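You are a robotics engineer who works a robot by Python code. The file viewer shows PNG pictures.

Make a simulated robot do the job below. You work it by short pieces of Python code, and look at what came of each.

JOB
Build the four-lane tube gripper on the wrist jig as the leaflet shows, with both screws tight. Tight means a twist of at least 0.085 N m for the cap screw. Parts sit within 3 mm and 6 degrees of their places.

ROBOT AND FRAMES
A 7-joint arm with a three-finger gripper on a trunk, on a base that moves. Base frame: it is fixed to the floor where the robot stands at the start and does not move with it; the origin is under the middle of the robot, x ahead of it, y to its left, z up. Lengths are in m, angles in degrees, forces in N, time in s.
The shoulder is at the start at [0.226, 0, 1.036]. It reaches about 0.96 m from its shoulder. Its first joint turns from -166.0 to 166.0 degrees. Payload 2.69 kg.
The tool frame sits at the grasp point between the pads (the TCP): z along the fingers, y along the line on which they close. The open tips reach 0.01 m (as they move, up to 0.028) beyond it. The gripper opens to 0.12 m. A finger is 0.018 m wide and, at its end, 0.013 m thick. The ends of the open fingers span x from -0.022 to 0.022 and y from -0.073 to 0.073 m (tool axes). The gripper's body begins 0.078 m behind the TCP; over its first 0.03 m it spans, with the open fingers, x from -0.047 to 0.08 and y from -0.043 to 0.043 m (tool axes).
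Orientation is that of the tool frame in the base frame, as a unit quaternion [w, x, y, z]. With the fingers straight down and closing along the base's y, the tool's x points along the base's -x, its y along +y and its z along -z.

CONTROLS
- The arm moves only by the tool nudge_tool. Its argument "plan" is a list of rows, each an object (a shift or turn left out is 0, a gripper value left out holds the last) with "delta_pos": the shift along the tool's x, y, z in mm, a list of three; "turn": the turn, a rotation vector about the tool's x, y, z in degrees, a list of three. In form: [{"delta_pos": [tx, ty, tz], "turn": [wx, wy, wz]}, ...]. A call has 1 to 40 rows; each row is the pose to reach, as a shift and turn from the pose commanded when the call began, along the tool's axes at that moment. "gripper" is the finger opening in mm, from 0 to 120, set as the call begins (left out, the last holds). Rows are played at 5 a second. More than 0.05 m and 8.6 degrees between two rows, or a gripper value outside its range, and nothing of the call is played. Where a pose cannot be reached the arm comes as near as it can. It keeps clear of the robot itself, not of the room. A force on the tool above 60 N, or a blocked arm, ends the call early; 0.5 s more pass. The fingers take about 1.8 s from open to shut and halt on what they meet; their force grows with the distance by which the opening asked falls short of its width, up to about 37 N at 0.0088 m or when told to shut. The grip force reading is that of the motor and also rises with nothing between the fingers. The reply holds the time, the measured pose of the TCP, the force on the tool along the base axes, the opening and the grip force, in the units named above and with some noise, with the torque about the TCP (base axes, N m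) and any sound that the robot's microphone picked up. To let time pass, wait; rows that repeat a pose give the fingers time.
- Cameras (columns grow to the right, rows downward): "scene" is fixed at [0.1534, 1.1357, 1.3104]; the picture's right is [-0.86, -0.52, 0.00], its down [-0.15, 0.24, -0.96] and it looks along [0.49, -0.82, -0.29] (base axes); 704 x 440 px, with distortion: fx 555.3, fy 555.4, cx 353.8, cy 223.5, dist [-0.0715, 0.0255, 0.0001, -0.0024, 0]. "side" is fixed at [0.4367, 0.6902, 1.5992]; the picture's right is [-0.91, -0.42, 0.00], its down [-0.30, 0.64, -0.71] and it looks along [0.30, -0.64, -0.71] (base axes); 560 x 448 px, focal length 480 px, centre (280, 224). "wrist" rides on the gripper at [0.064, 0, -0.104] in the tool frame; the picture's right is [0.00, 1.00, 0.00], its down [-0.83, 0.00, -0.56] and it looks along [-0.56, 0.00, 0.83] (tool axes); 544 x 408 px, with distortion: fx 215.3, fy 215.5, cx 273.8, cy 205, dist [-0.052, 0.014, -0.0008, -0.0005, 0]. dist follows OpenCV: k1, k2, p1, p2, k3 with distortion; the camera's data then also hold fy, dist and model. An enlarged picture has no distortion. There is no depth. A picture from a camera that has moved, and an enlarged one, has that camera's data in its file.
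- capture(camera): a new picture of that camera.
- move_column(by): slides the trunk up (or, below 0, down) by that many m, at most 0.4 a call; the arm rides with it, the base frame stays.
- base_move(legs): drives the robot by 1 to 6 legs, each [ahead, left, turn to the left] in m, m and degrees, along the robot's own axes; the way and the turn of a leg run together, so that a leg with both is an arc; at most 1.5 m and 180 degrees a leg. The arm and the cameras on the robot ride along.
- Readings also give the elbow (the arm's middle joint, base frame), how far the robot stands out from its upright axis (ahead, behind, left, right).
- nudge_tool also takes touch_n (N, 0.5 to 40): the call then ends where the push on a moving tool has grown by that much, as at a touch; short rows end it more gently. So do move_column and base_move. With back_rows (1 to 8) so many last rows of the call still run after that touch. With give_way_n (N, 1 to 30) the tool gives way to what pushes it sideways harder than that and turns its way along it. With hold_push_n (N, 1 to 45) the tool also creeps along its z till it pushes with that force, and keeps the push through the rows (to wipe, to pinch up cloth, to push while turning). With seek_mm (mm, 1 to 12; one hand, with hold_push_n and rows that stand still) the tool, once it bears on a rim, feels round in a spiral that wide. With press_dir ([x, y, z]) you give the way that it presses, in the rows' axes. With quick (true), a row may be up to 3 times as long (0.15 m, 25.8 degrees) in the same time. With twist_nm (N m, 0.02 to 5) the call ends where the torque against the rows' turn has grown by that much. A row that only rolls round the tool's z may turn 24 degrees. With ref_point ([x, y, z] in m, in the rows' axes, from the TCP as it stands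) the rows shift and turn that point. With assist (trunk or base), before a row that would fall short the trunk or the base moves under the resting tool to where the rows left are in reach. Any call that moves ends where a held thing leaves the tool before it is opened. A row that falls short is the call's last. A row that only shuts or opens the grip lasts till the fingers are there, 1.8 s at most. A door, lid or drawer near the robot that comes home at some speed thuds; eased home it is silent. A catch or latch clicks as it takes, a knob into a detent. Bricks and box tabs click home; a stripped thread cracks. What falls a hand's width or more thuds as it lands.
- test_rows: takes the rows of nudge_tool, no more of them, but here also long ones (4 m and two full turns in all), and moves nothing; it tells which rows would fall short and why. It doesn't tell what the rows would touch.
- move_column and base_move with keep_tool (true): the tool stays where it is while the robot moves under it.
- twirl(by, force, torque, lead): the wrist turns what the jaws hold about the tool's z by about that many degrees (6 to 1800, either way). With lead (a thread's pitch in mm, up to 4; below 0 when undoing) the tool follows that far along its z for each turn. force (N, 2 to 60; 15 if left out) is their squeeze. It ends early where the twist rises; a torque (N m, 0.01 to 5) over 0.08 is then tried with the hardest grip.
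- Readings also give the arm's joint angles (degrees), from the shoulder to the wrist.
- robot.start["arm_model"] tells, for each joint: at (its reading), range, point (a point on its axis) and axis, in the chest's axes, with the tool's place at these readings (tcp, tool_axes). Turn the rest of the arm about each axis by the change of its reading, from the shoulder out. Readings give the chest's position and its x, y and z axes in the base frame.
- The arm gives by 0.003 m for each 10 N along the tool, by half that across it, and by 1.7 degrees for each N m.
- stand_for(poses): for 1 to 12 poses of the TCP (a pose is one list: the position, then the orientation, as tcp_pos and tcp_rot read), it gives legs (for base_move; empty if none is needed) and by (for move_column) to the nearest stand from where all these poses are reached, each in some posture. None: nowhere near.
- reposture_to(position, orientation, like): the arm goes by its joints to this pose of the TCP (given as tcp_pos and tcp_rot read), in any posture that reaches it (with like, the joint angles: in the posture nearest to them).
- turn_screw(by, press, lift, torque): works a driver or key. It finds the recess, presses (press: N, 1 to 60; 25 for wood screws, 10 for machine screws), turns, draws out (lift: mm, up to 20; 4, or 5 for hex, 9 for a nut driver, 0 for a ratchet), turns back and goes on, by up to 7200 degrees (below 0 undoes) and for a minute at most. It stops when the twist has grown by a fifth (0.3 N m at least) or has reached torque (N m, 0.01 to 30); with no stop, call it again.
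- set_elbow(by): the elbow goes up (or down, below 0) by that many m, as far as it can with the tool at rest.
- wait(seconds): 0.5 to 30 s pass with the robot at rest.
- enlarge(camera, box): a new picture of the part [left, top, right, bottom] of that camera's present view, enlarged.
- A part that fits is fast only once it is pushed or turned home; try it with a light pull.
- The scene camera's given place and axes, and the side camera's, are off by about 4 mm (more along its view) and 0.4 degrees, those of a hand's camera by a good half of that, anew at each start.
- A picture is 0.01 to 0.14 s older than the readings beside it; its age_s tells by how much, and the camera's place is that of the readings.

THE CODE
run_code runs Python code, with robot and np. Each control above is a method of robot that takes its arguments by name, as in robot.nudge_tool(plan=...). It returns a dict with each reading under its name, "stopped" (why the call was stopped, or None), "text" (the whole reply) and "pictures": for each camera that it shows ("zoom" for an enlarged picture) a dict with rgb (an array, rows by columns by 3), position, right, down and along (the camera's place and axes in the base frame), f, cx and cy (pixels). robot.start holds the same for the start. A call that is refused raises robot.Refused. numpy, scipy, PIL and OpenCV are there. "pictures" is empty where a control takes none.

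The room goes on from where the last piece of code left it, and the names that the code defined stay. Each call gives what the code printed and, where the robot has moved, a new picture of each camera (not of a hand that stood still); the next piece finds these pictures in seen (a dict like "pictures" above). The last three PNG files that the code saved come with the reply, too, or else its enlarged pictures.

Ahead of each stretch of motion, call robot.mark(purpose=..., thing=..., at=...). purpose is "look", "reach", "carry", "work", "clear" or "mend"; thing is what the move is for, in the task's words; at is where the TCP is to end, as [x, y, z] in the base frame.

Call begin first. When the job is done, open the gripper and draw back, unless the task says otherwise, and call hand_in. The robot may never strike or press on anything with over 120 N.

Request:
begin()

```text
The code runs in /workdir/runs/start0.
t: 0.0
tcp_pos: [0.4181, -0.3861, 1.0407]
tcp_rot: [0.0, 0.001, 1.0, 0.0]
wrist_force: [-0.2, -0.5, 0.1]
torque: [0.0, 0.02, 0.02]
opening: 0.1199
gripper_force: 0.0
joint angles: [11.1, 99.5, 60.5, 105.3, -108.5, -115.2, -123.1]
elbow: [0.5648, -0.0986, 1.1115]
trunk travel left (down, up): [-0.613, 0.0]
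robot x, y, heading: [0.0003, 0.0019, 0.3]
stands out: [0.632, 0.306, 0.306, 0.467]
chest position: [0.1259, -0.0006, 1.037]
chest axes: [[1.0, 0.0, 0.0], [0.0, 1.0, 0.0], [0.0, 0.0, 1.0]]
at 0 s; pictures: scene, wrist, side
```

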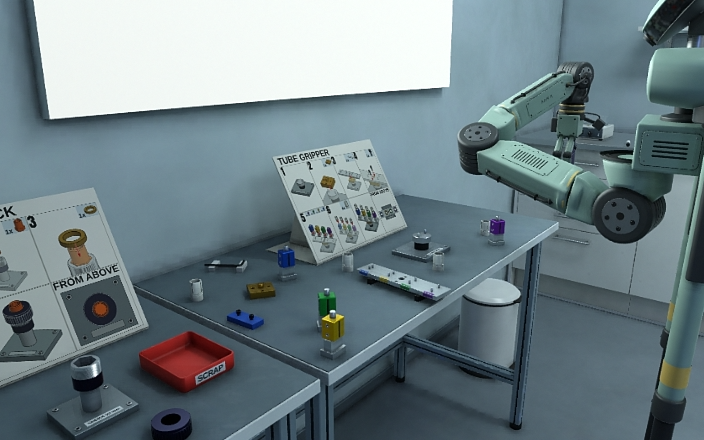

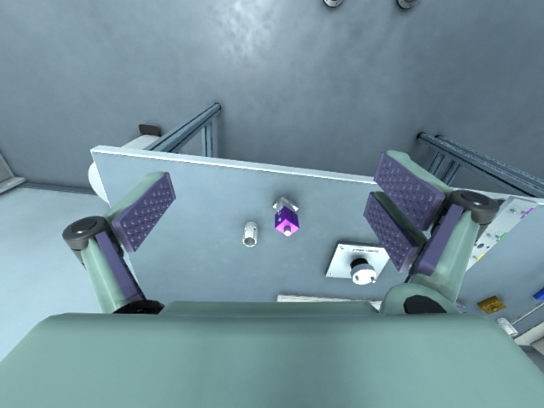

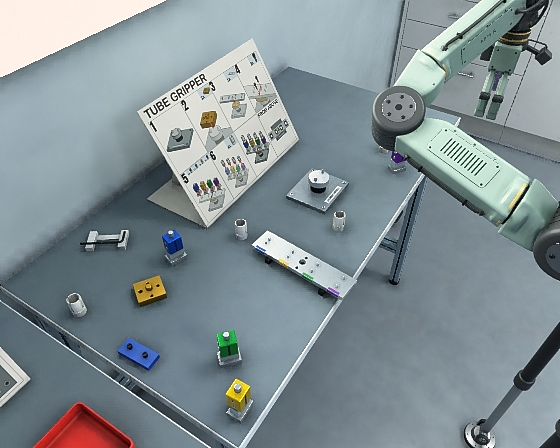

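```python
from PIL import Image
import cv2
def sv(name,p):
    Image.fromarray(p['rgb'] if isinstance(p,dict) else p).save(name)
print(robot.start.keys())
print(robot.start['arm_model'])
for k,p in robot.start['pictures'].items():
    print(k,{a:b for a,b in p.items() if a!='rgb'})
r=robot.enlarge(camera='scene',box=[265,130,415,270]); print(r['text']); print(r['pictures']['zoom']['rgb'].shape); sv('a.png',r['pictures']['zoom'])
r=robot.enlarge(camera='side',box=[130,30,310,230]); sv('b.png',r['pictures']['zoom'])
```

```text
dict_keys(['stopped', 'text', 't', 'tcp_pos', 'tcp_rot', 'wrist_force', 'torque', 'opening', 'gripper_force', 'joint angles', 'elbow', 'trunk travel left (down, up)', 'robot x, y, heading', 'stands out', 'chest position', 'chest axes', 'pictures', 'arm_model'])
{'at': [11.08, 99.47, 60.47, 105.32, -108.53, -115.16, -123.08], 'range': [[-164.0, 164.0], [-66.0, 124.0], [-147.0, 147.0], [2.0, 147.0], [-164.0, 164.0], [-115.0, 115.0], [-172.0, 172.0]], 'point': [[0.1, 0.0, 0.1], [0.1, 0.0, 0.0], [0.2045, -0.0205, 0.0178], [0.4398, -0.0978, 0.0764], [0.4135, -0.1994, 0.1355], [0.2927, -0.3851, 0.2397], [0.2926, -0.3851, 0.1697]], 'axis': [[0.0, 0.0, -1.0], [-0.1921, -0.9814, 0.0], [0.968, -0.1895, 0.1646], [0.0459, -0.5112, -0.8582], [-0.4937, -0.7585, 0.4254], [-0.838, 0.5457, 0.0004], [-0.0004, 0.0, -1.0]], 'slides': [False, False, False, False, False, False, False], 'tcp': [0.2926, -0.3851, 0.0043], 'tool_axes': [[-1.0, 0.0, 0.0004], [0.0, 1.0, 0.0], [-0.0004, 0.0, -1.0]]}
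scene {'position': array([0.1534, 1.1357, 1.3104]), 'right': array([-0.8564, -0.5163,  0.    ]), 'down': array([-0.1476,  0.2449, -0.9583]), 'along': array([ 0.4948, -0.8206, -0.2859]), 'f': 555.3, 'cx': 353.8, 'cy': 223.5, 'fy': 555.4, 'dist': array([-0.0715,  0.0255,  0.0001, -0.0024,  0.    ]), 'model': 'radial', 'age_s': 0.112}
wrist {'position': array([ 0.3559, -0.3843,  1.1444]), 'right': array([-2.2e-03,  1.0e+00, -9.0e-04]), 'down': array([0.831 , 0.0023, 0.5564]), 'along': array([ 5.563e-01,  5.000e-04, -8.310e-01]), 'f': 215.3, 'cx': 273.8, 'cy': 205.0, 'fy': 215.5, 'dist': array([-0.052 ,  0.014 , -0.0008, -0.0005,  0.    ]), 'model': 'radial', 'age_s': 0.114}
side {'position': array([0.4367, 0.6902, 1.5992]), 'right': array([-0.9059, -0.4236,  0.    ]), 'down': array([-0.2989,  0.6393, -0.7085]), 'along': array([ 0.3001, -0.6418, -0.7058]), 'f': 480.0, 'cx': 280.0, 'cy': 224.0, 'age_s': 0.089}
3.15 times; it has an f, cx and cy of its own
(442, 704, 3)
at 0 s; pictures: a.png, b.png
```

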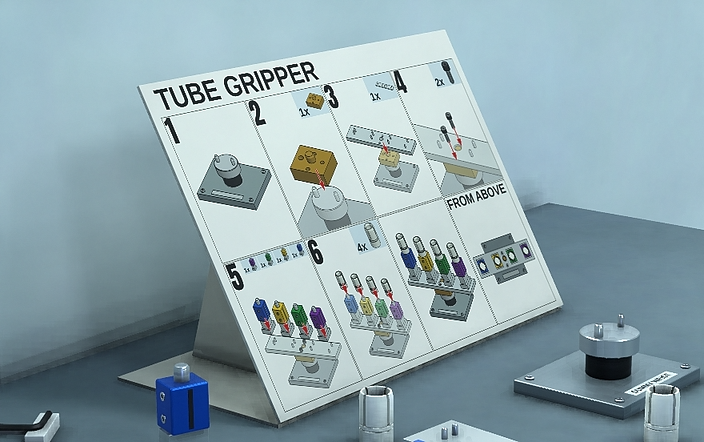

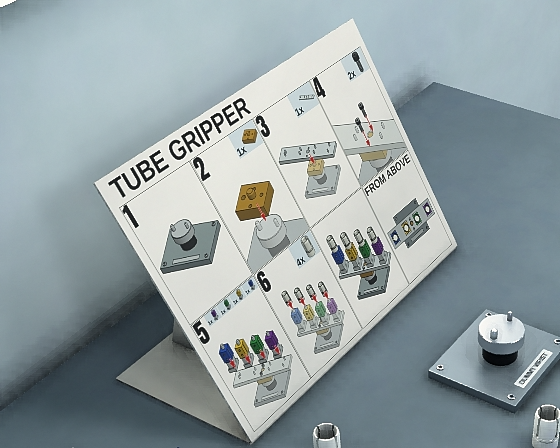

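```python
def zoom(cam,box,name=None,up=1):
    r=robot.enlarge(camera=cam,box=list(box)); p=r['pictures']['zoom']
    if name:
        im=p['rgb']
        if up!=1: im=cv2.resize(im,None,fx=up,fy=up,interpolation=cv2.INTER_CUBIC)
        sv(name,im)
    return p
a=zoom('scene',[272,148,352,208],'a.png',1.6)
b=zoom('scene',[325,143,405,203],'b.png',1.6)
c=zoom('scene',[290,195,400,265],'c.png',1.6)
```

```text
at 0 s; pictures: a.png, b.png, c.png
```

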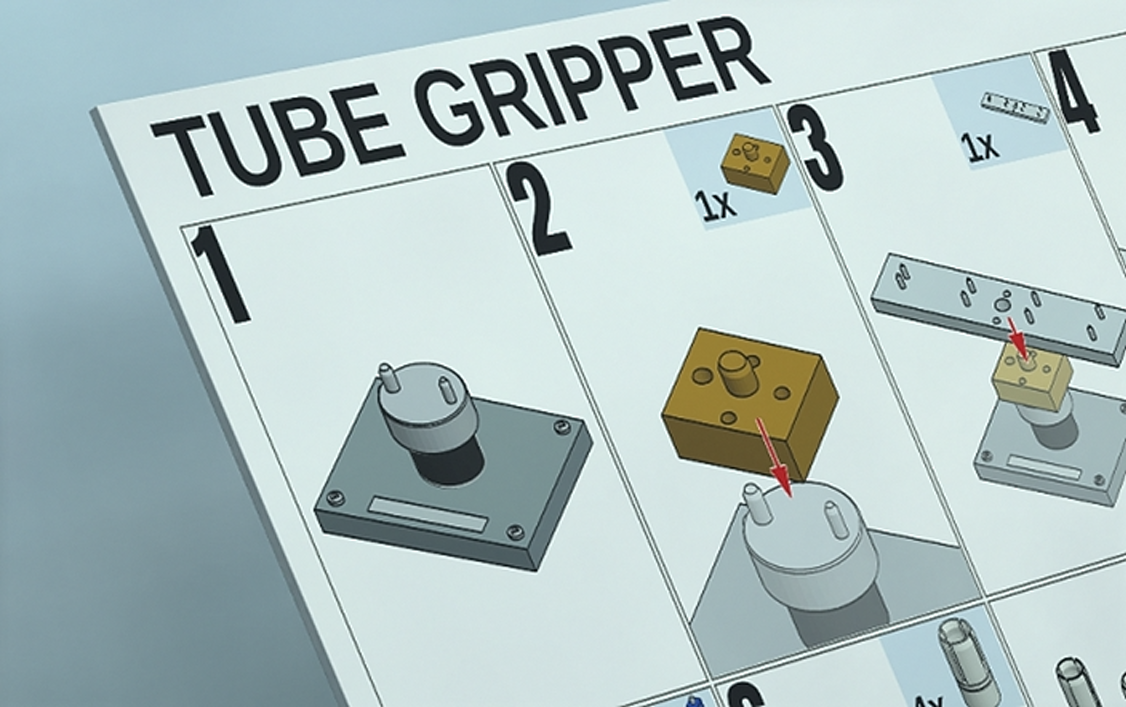

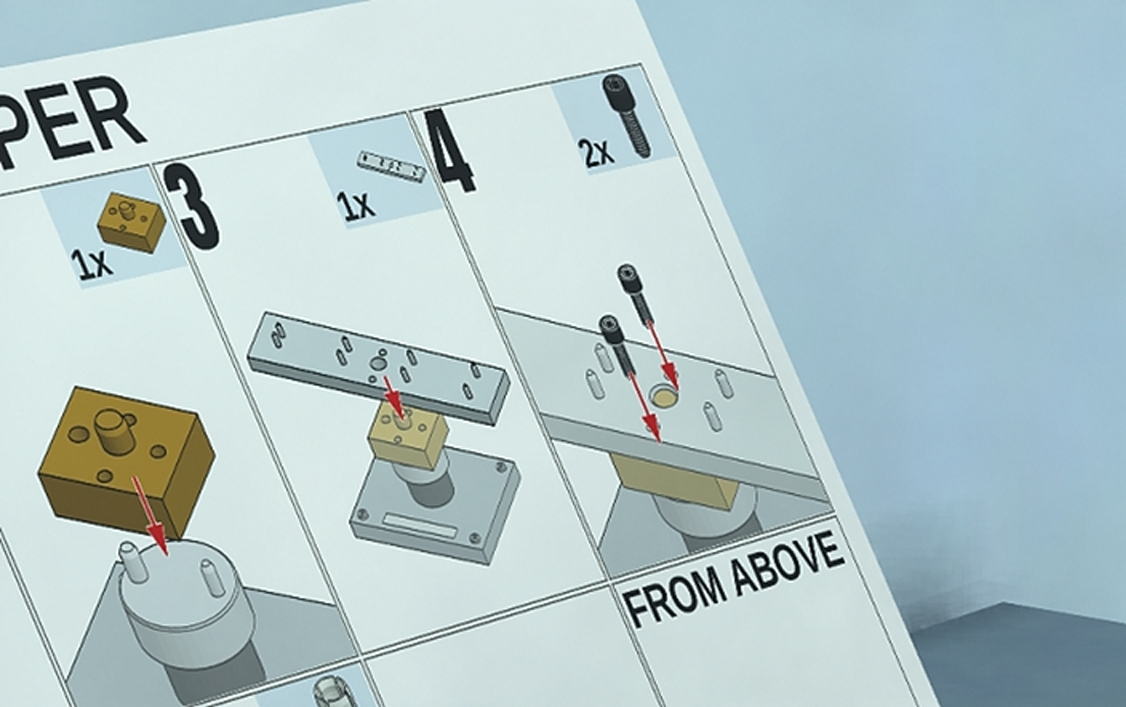

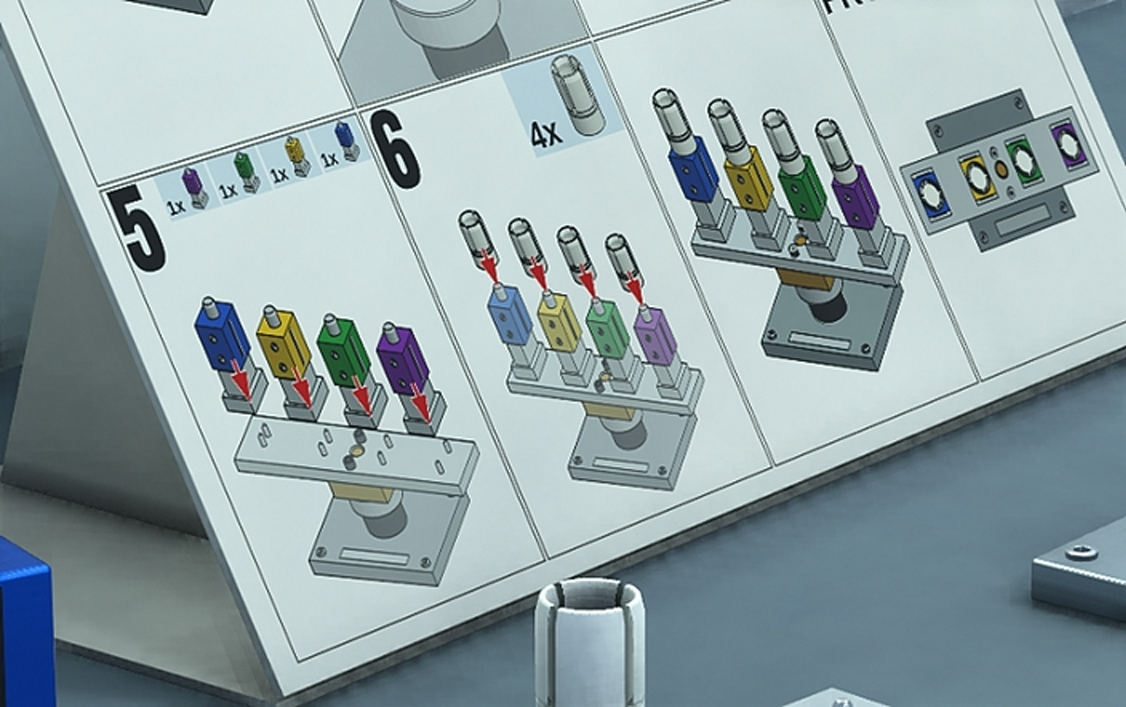

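```python
a=zoom('side',[270,140,380,228],'a.png',2)
b=zoom('side',[240,215,370,319],'b.png',2)
c=zoom('side',[55,215,205,335],'c.png',2)
```

```text
at 0 s; pictures: a.png, b.png, c.png
```

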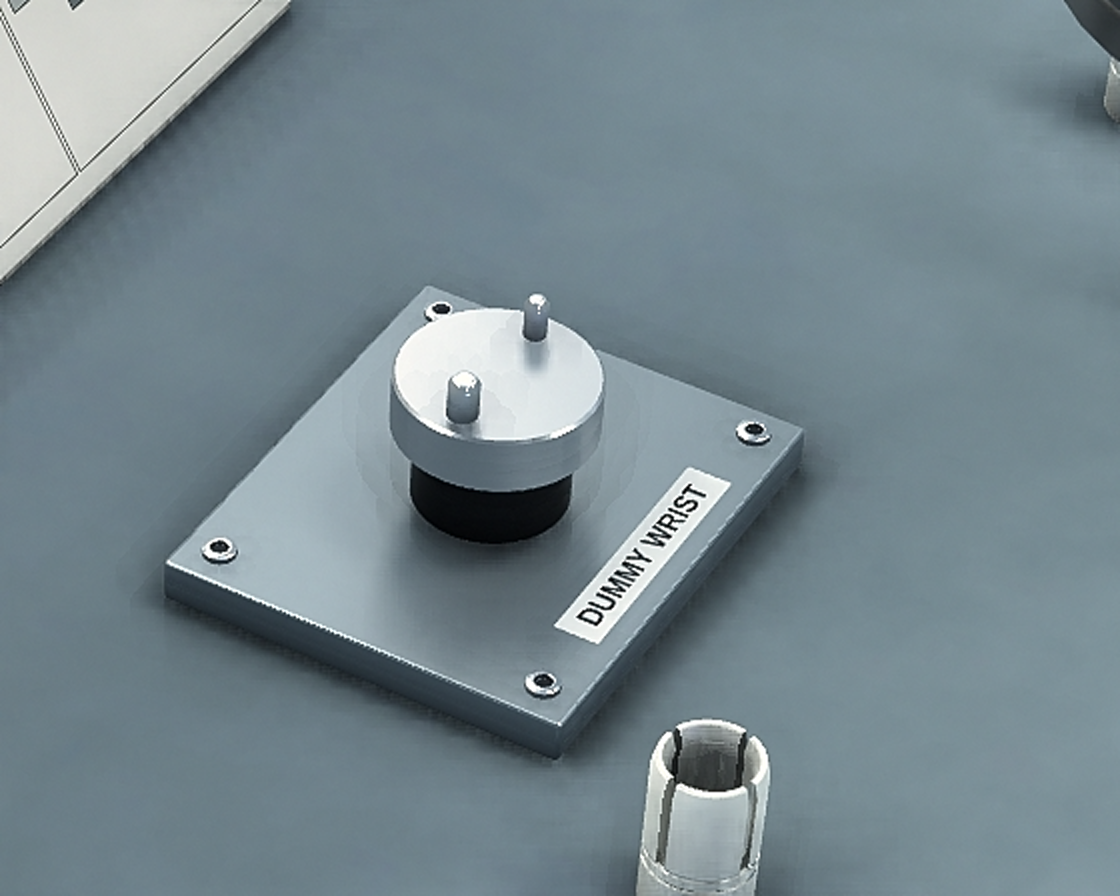

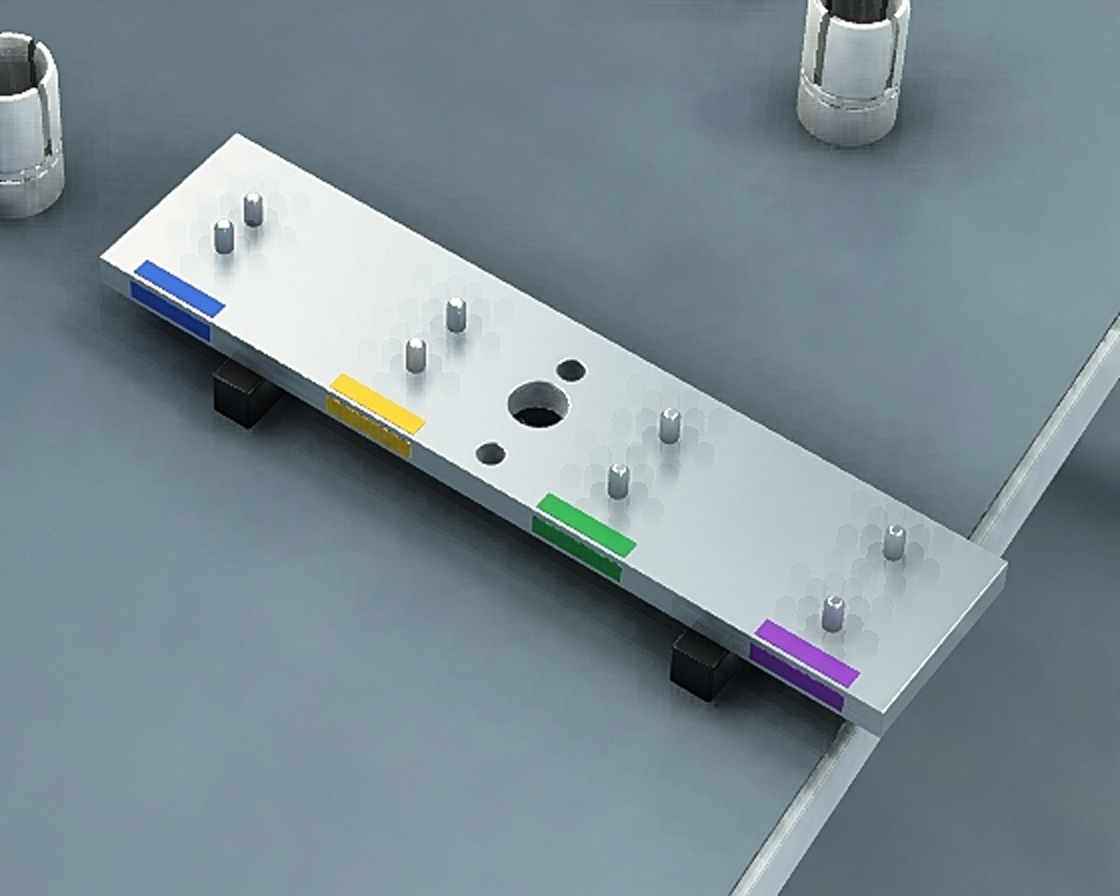

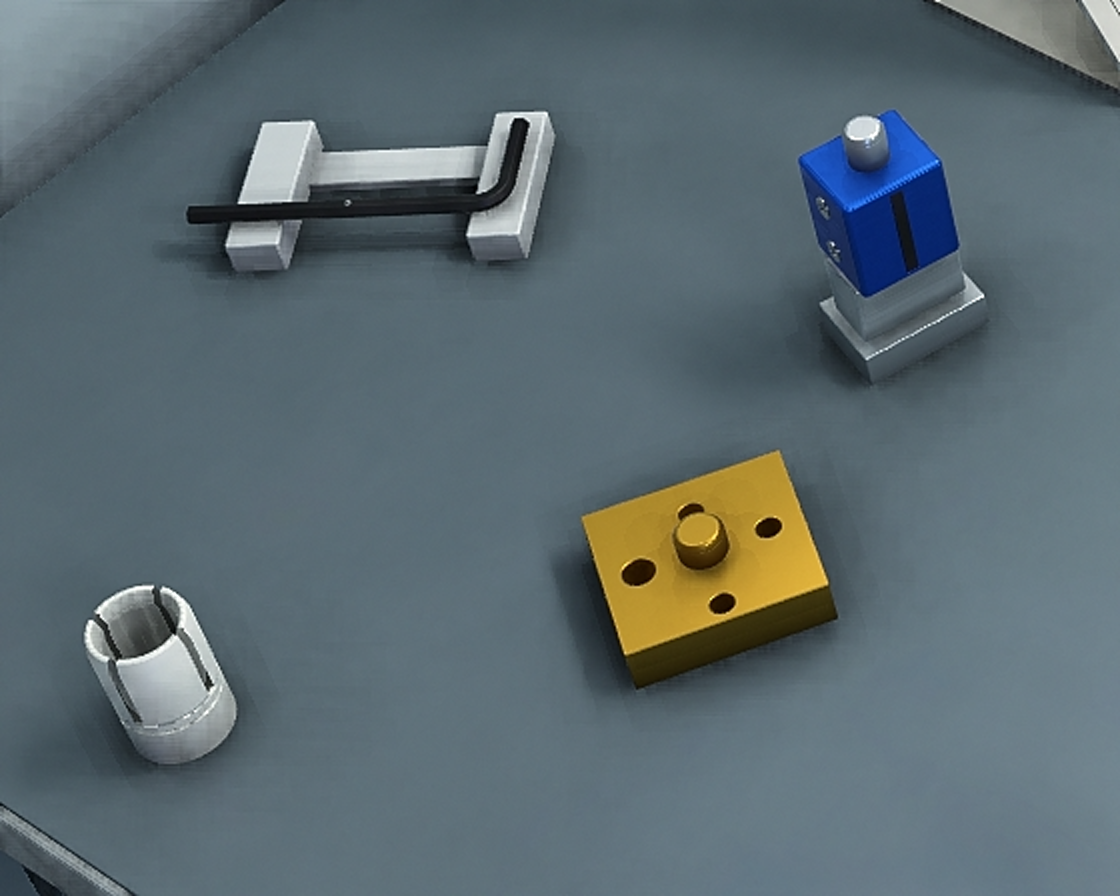

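```python
a=zoom('scene',[385,205,515,285],'a.png',1.6)
b=zoom('scene',[335,240,465,321],'b.png',1.6)
c=zoom('scene',[180,240,320,335],'c.png',1.6)
```

```text
at 0 s; pictures: a.png, b.png, c.png
```

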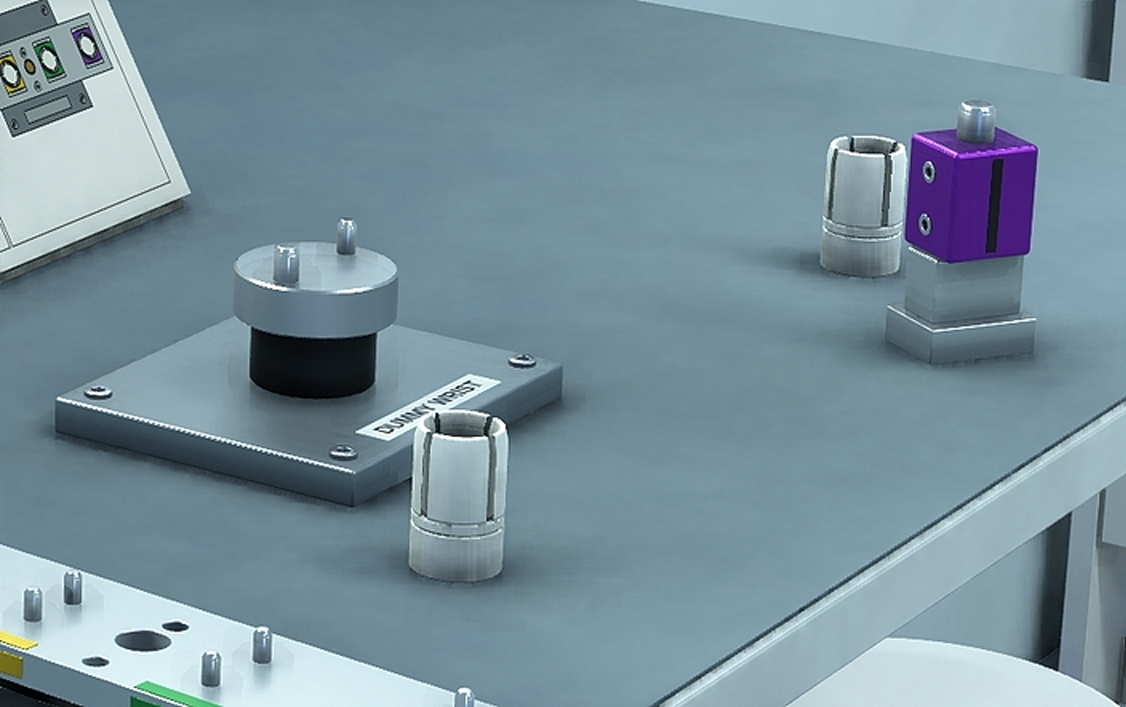

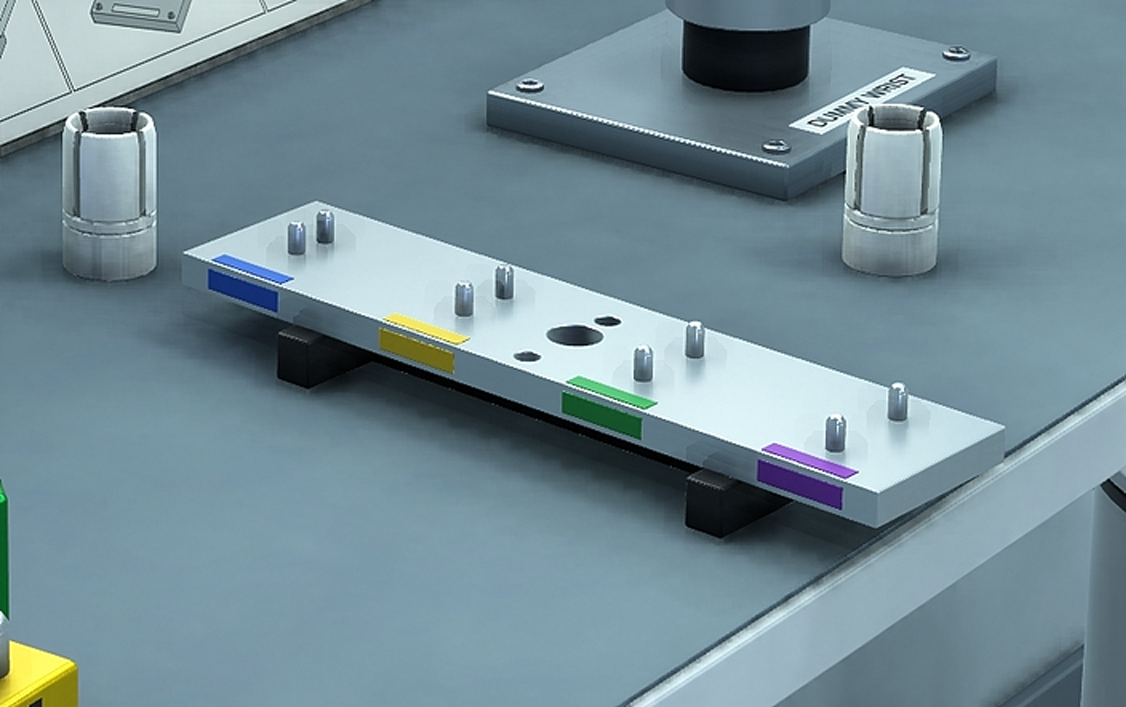

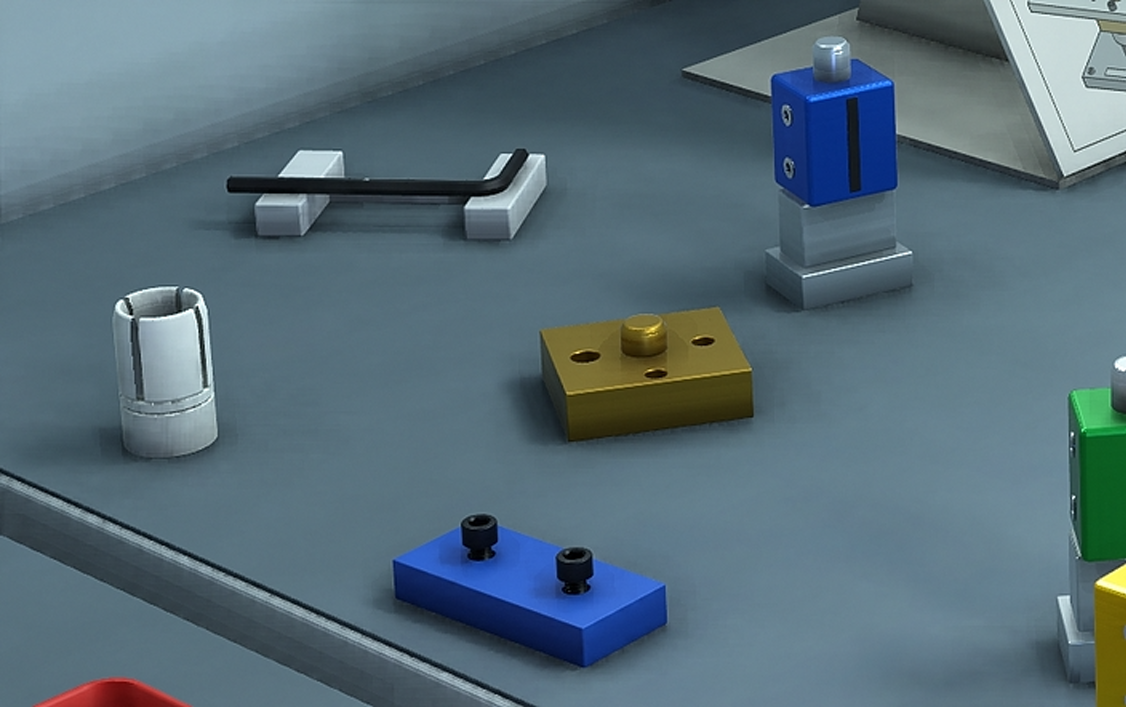

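```python
a=zoom('side',[100,315,270,435],'a.png',2)
b=zoom('scene',[280,275,400,365],'b.png',1.6)
c=zoom('scene',[345,190,405,245],'c.png',1.8)
```

```text
at 0 s; pictures: a.png, b.png, c.png
```

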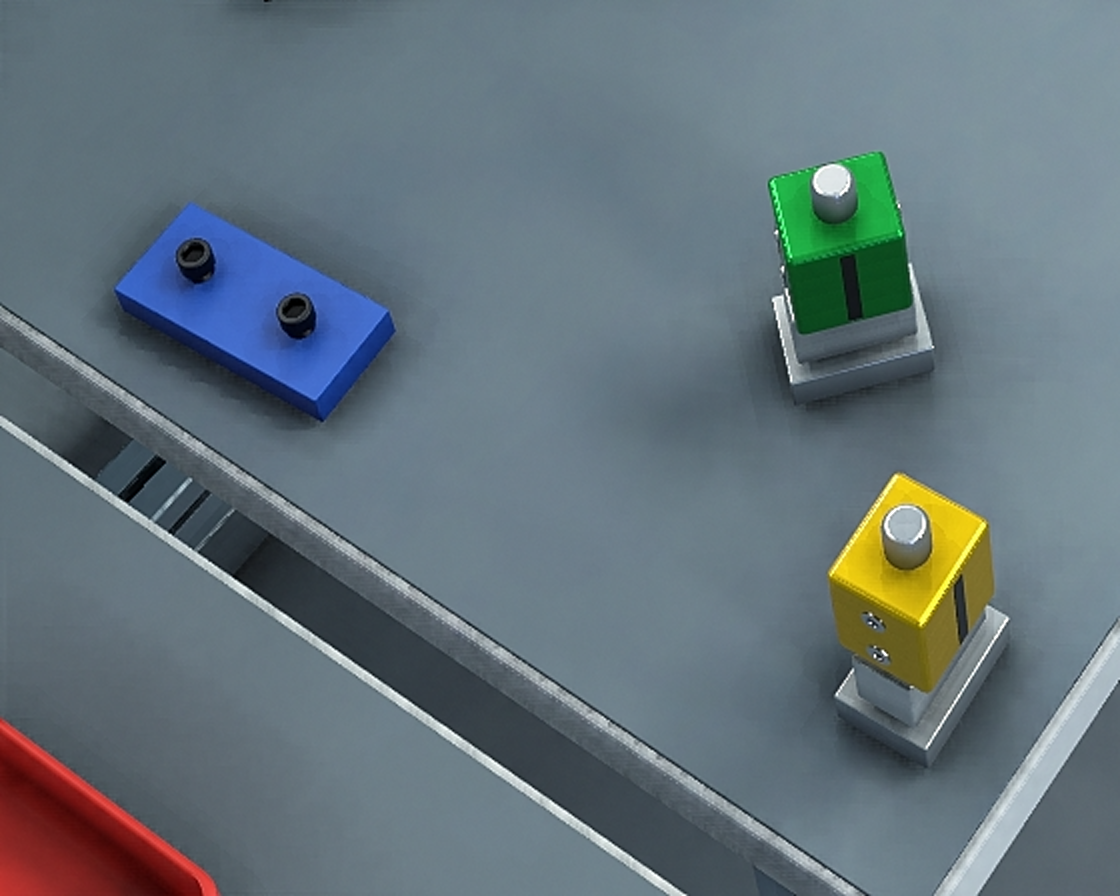

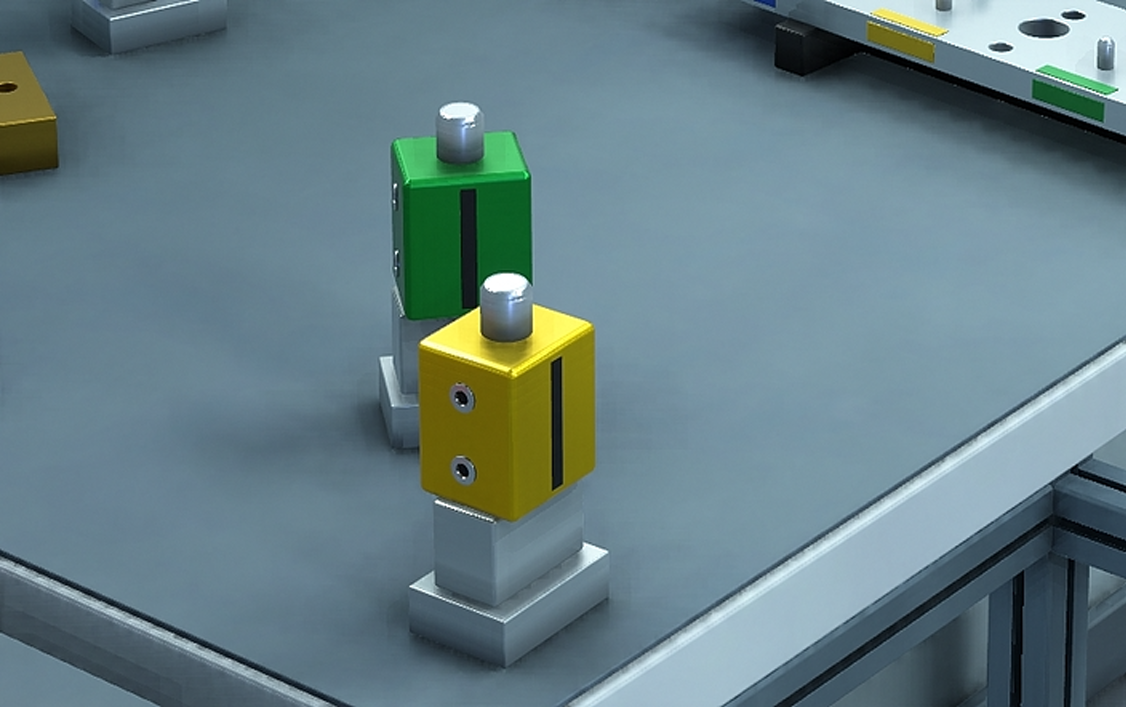

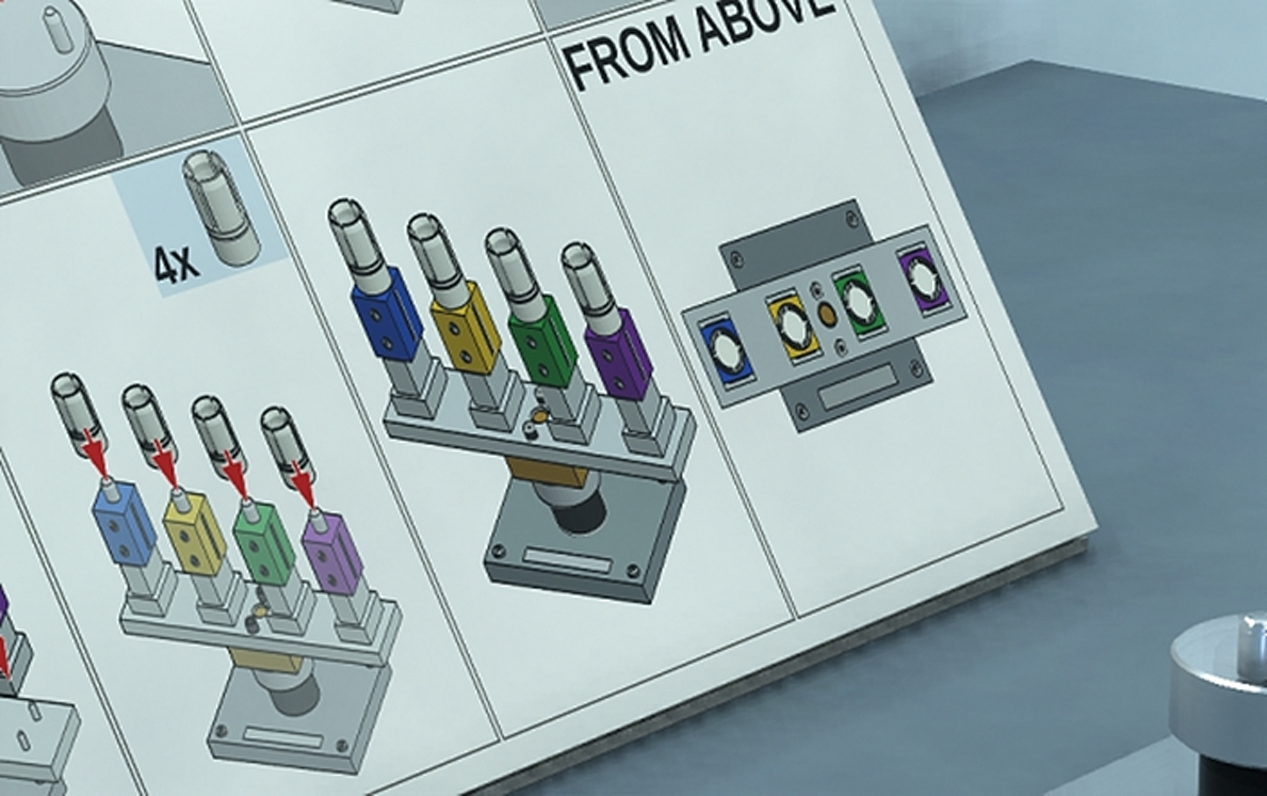

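```python
a=zoom('scene',[300,205,350,255],'a.png',1.8)
b=zoom('wrist',[220,180,400,300],'b.png',2)
c=zoom('side',[225,105,300,175],'c.png',2)
```

```text
at 0 s; pictures: a.png, b.png, c.png
```

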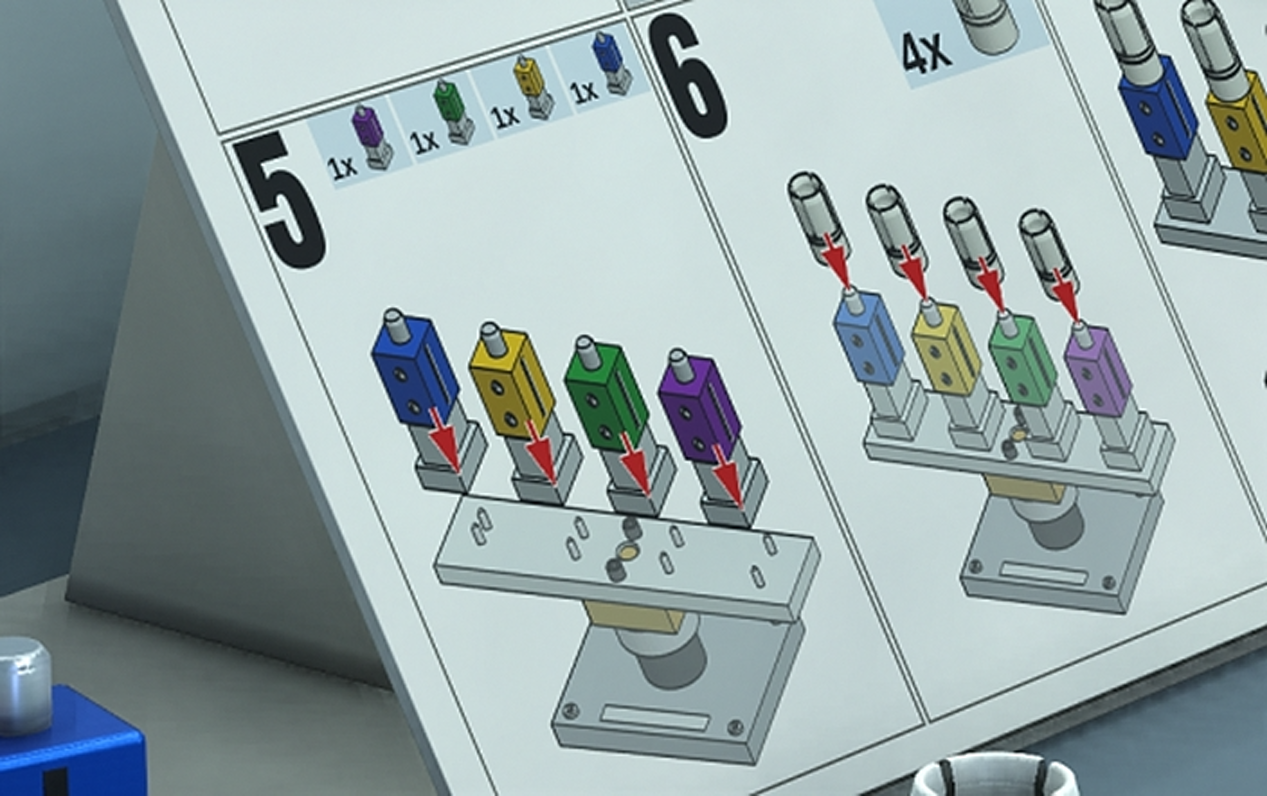

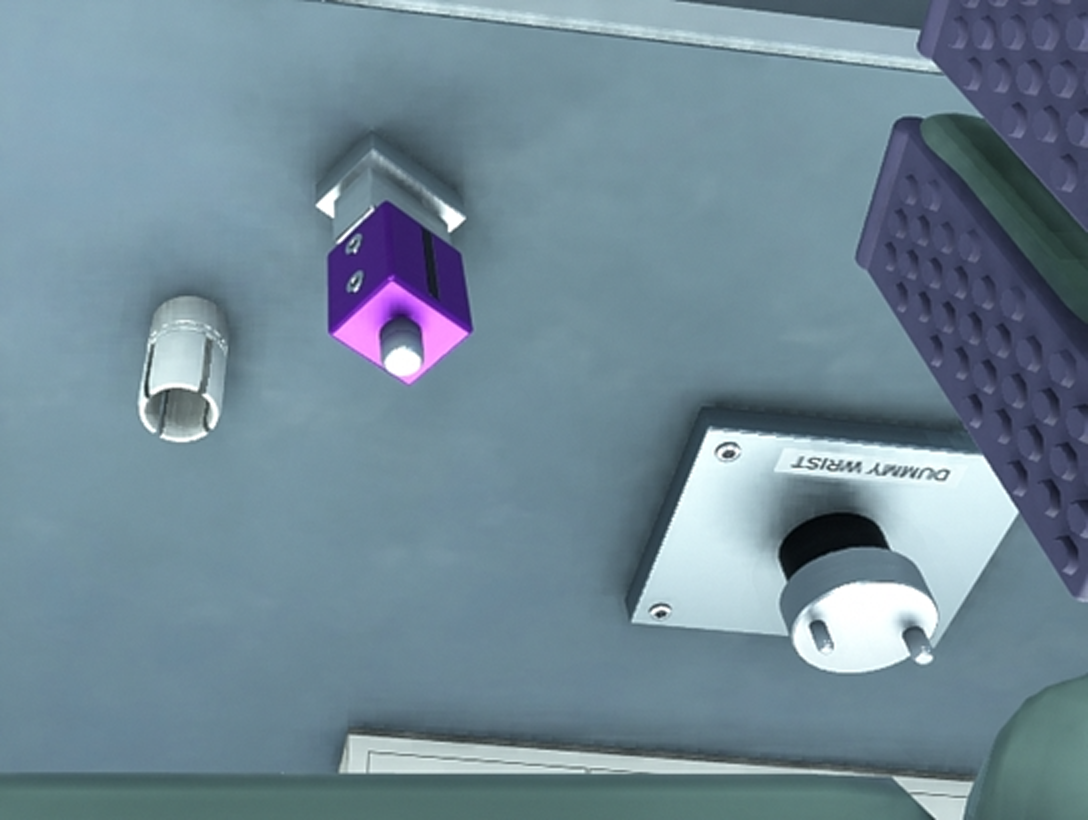

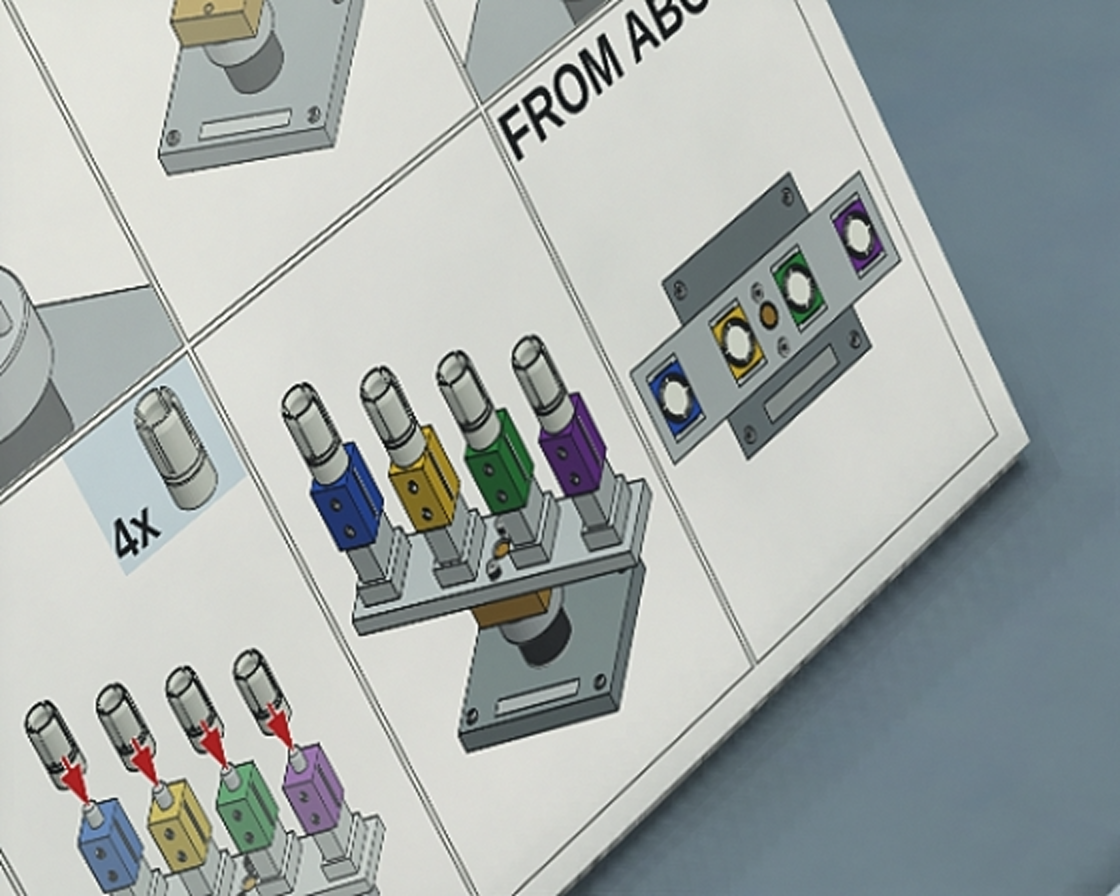

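```python
import pickle, os
from scipy.spatial.transform import Rotation as Rot
from scipy.optimize import least_squares
np.set_printoptions(precision=4,suppress=True,linewidth=160)
Z={}
def zz(key,cam,box,up=2,name=None):
    p=robot.enlarge(camera=cam,box=[float(v) for v in box])['pictures']['zoom']
    p=dict(p); p['cam']=cam; p['up']=up; Z[key]=p
    if name:
        sv(name,cv2.resize(p['rgb'],None,fx=up,fy=up,interpolation=cv2.INTER_CUBIC))
    return p
p=zz('s_jig','side',[275,150,368,224.4],name='a.png')
print({a:b for a,b in p.items() if a!='rgb'},p['rgb'].shape)
p=zz('c_jig','scene',[365,210,482,283],name='b.png')
print({a:b for a,b in p.items() if a!='rgb'},p['rgb'].shape)
p=zz('w_jig','wrist',[310,228,400,296],name='c.png')
print({a:b for a,b in p.items() if a!='rgb'},p['rgb'].shape)
```

```text
{'position': array([0.4367, 0.6902, 1.5992]), 'right': array([-0.9059, -0.4236,  0.    ]), 'down': array([-0.2989,  0.6393, -0.7085]), 'along': array([ 0.3001, -0.6418, -0.7058]), 'f': 2890.5, 'cx': 30.1, 'cy': 445.6, 'age_s': 0.089, 'cam': 'side', 'up': 2} (448, 560, 3)
{'position': array([0.1534, 1.1357, 1.3104]), 'right': array([-0.8564, -0.5163,  0.    ]), 'down': array([-0.1476,  0.2449, -0.9583]), 'along': array([ 0.4948, -0.8206, -0.2859]), 'f': 3318.2, 'cx': -67.1, 'cy': 82.5, 'age_s': 0.112, 'cam': 'scene', 'up': 2} (442, 704, 3)
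{'position': array([ 0.3559, -0.3843,  1.1444]), 'right': array([-0.0022,  1.    , -0.0009]), 'down': array([0.831 , 0.0023, 0.5564]), 'along': array([ 0.5563,  0.0005, -0.831 ]), 'f': 1253.7, 'cx': -211.0, 'cy': -134.3, 'age_s': 0.114, 'cam': 'wrist', 'up': 2} (410, 544, 3)
at 0 s; pictures: a.png, b.png, c.png
```

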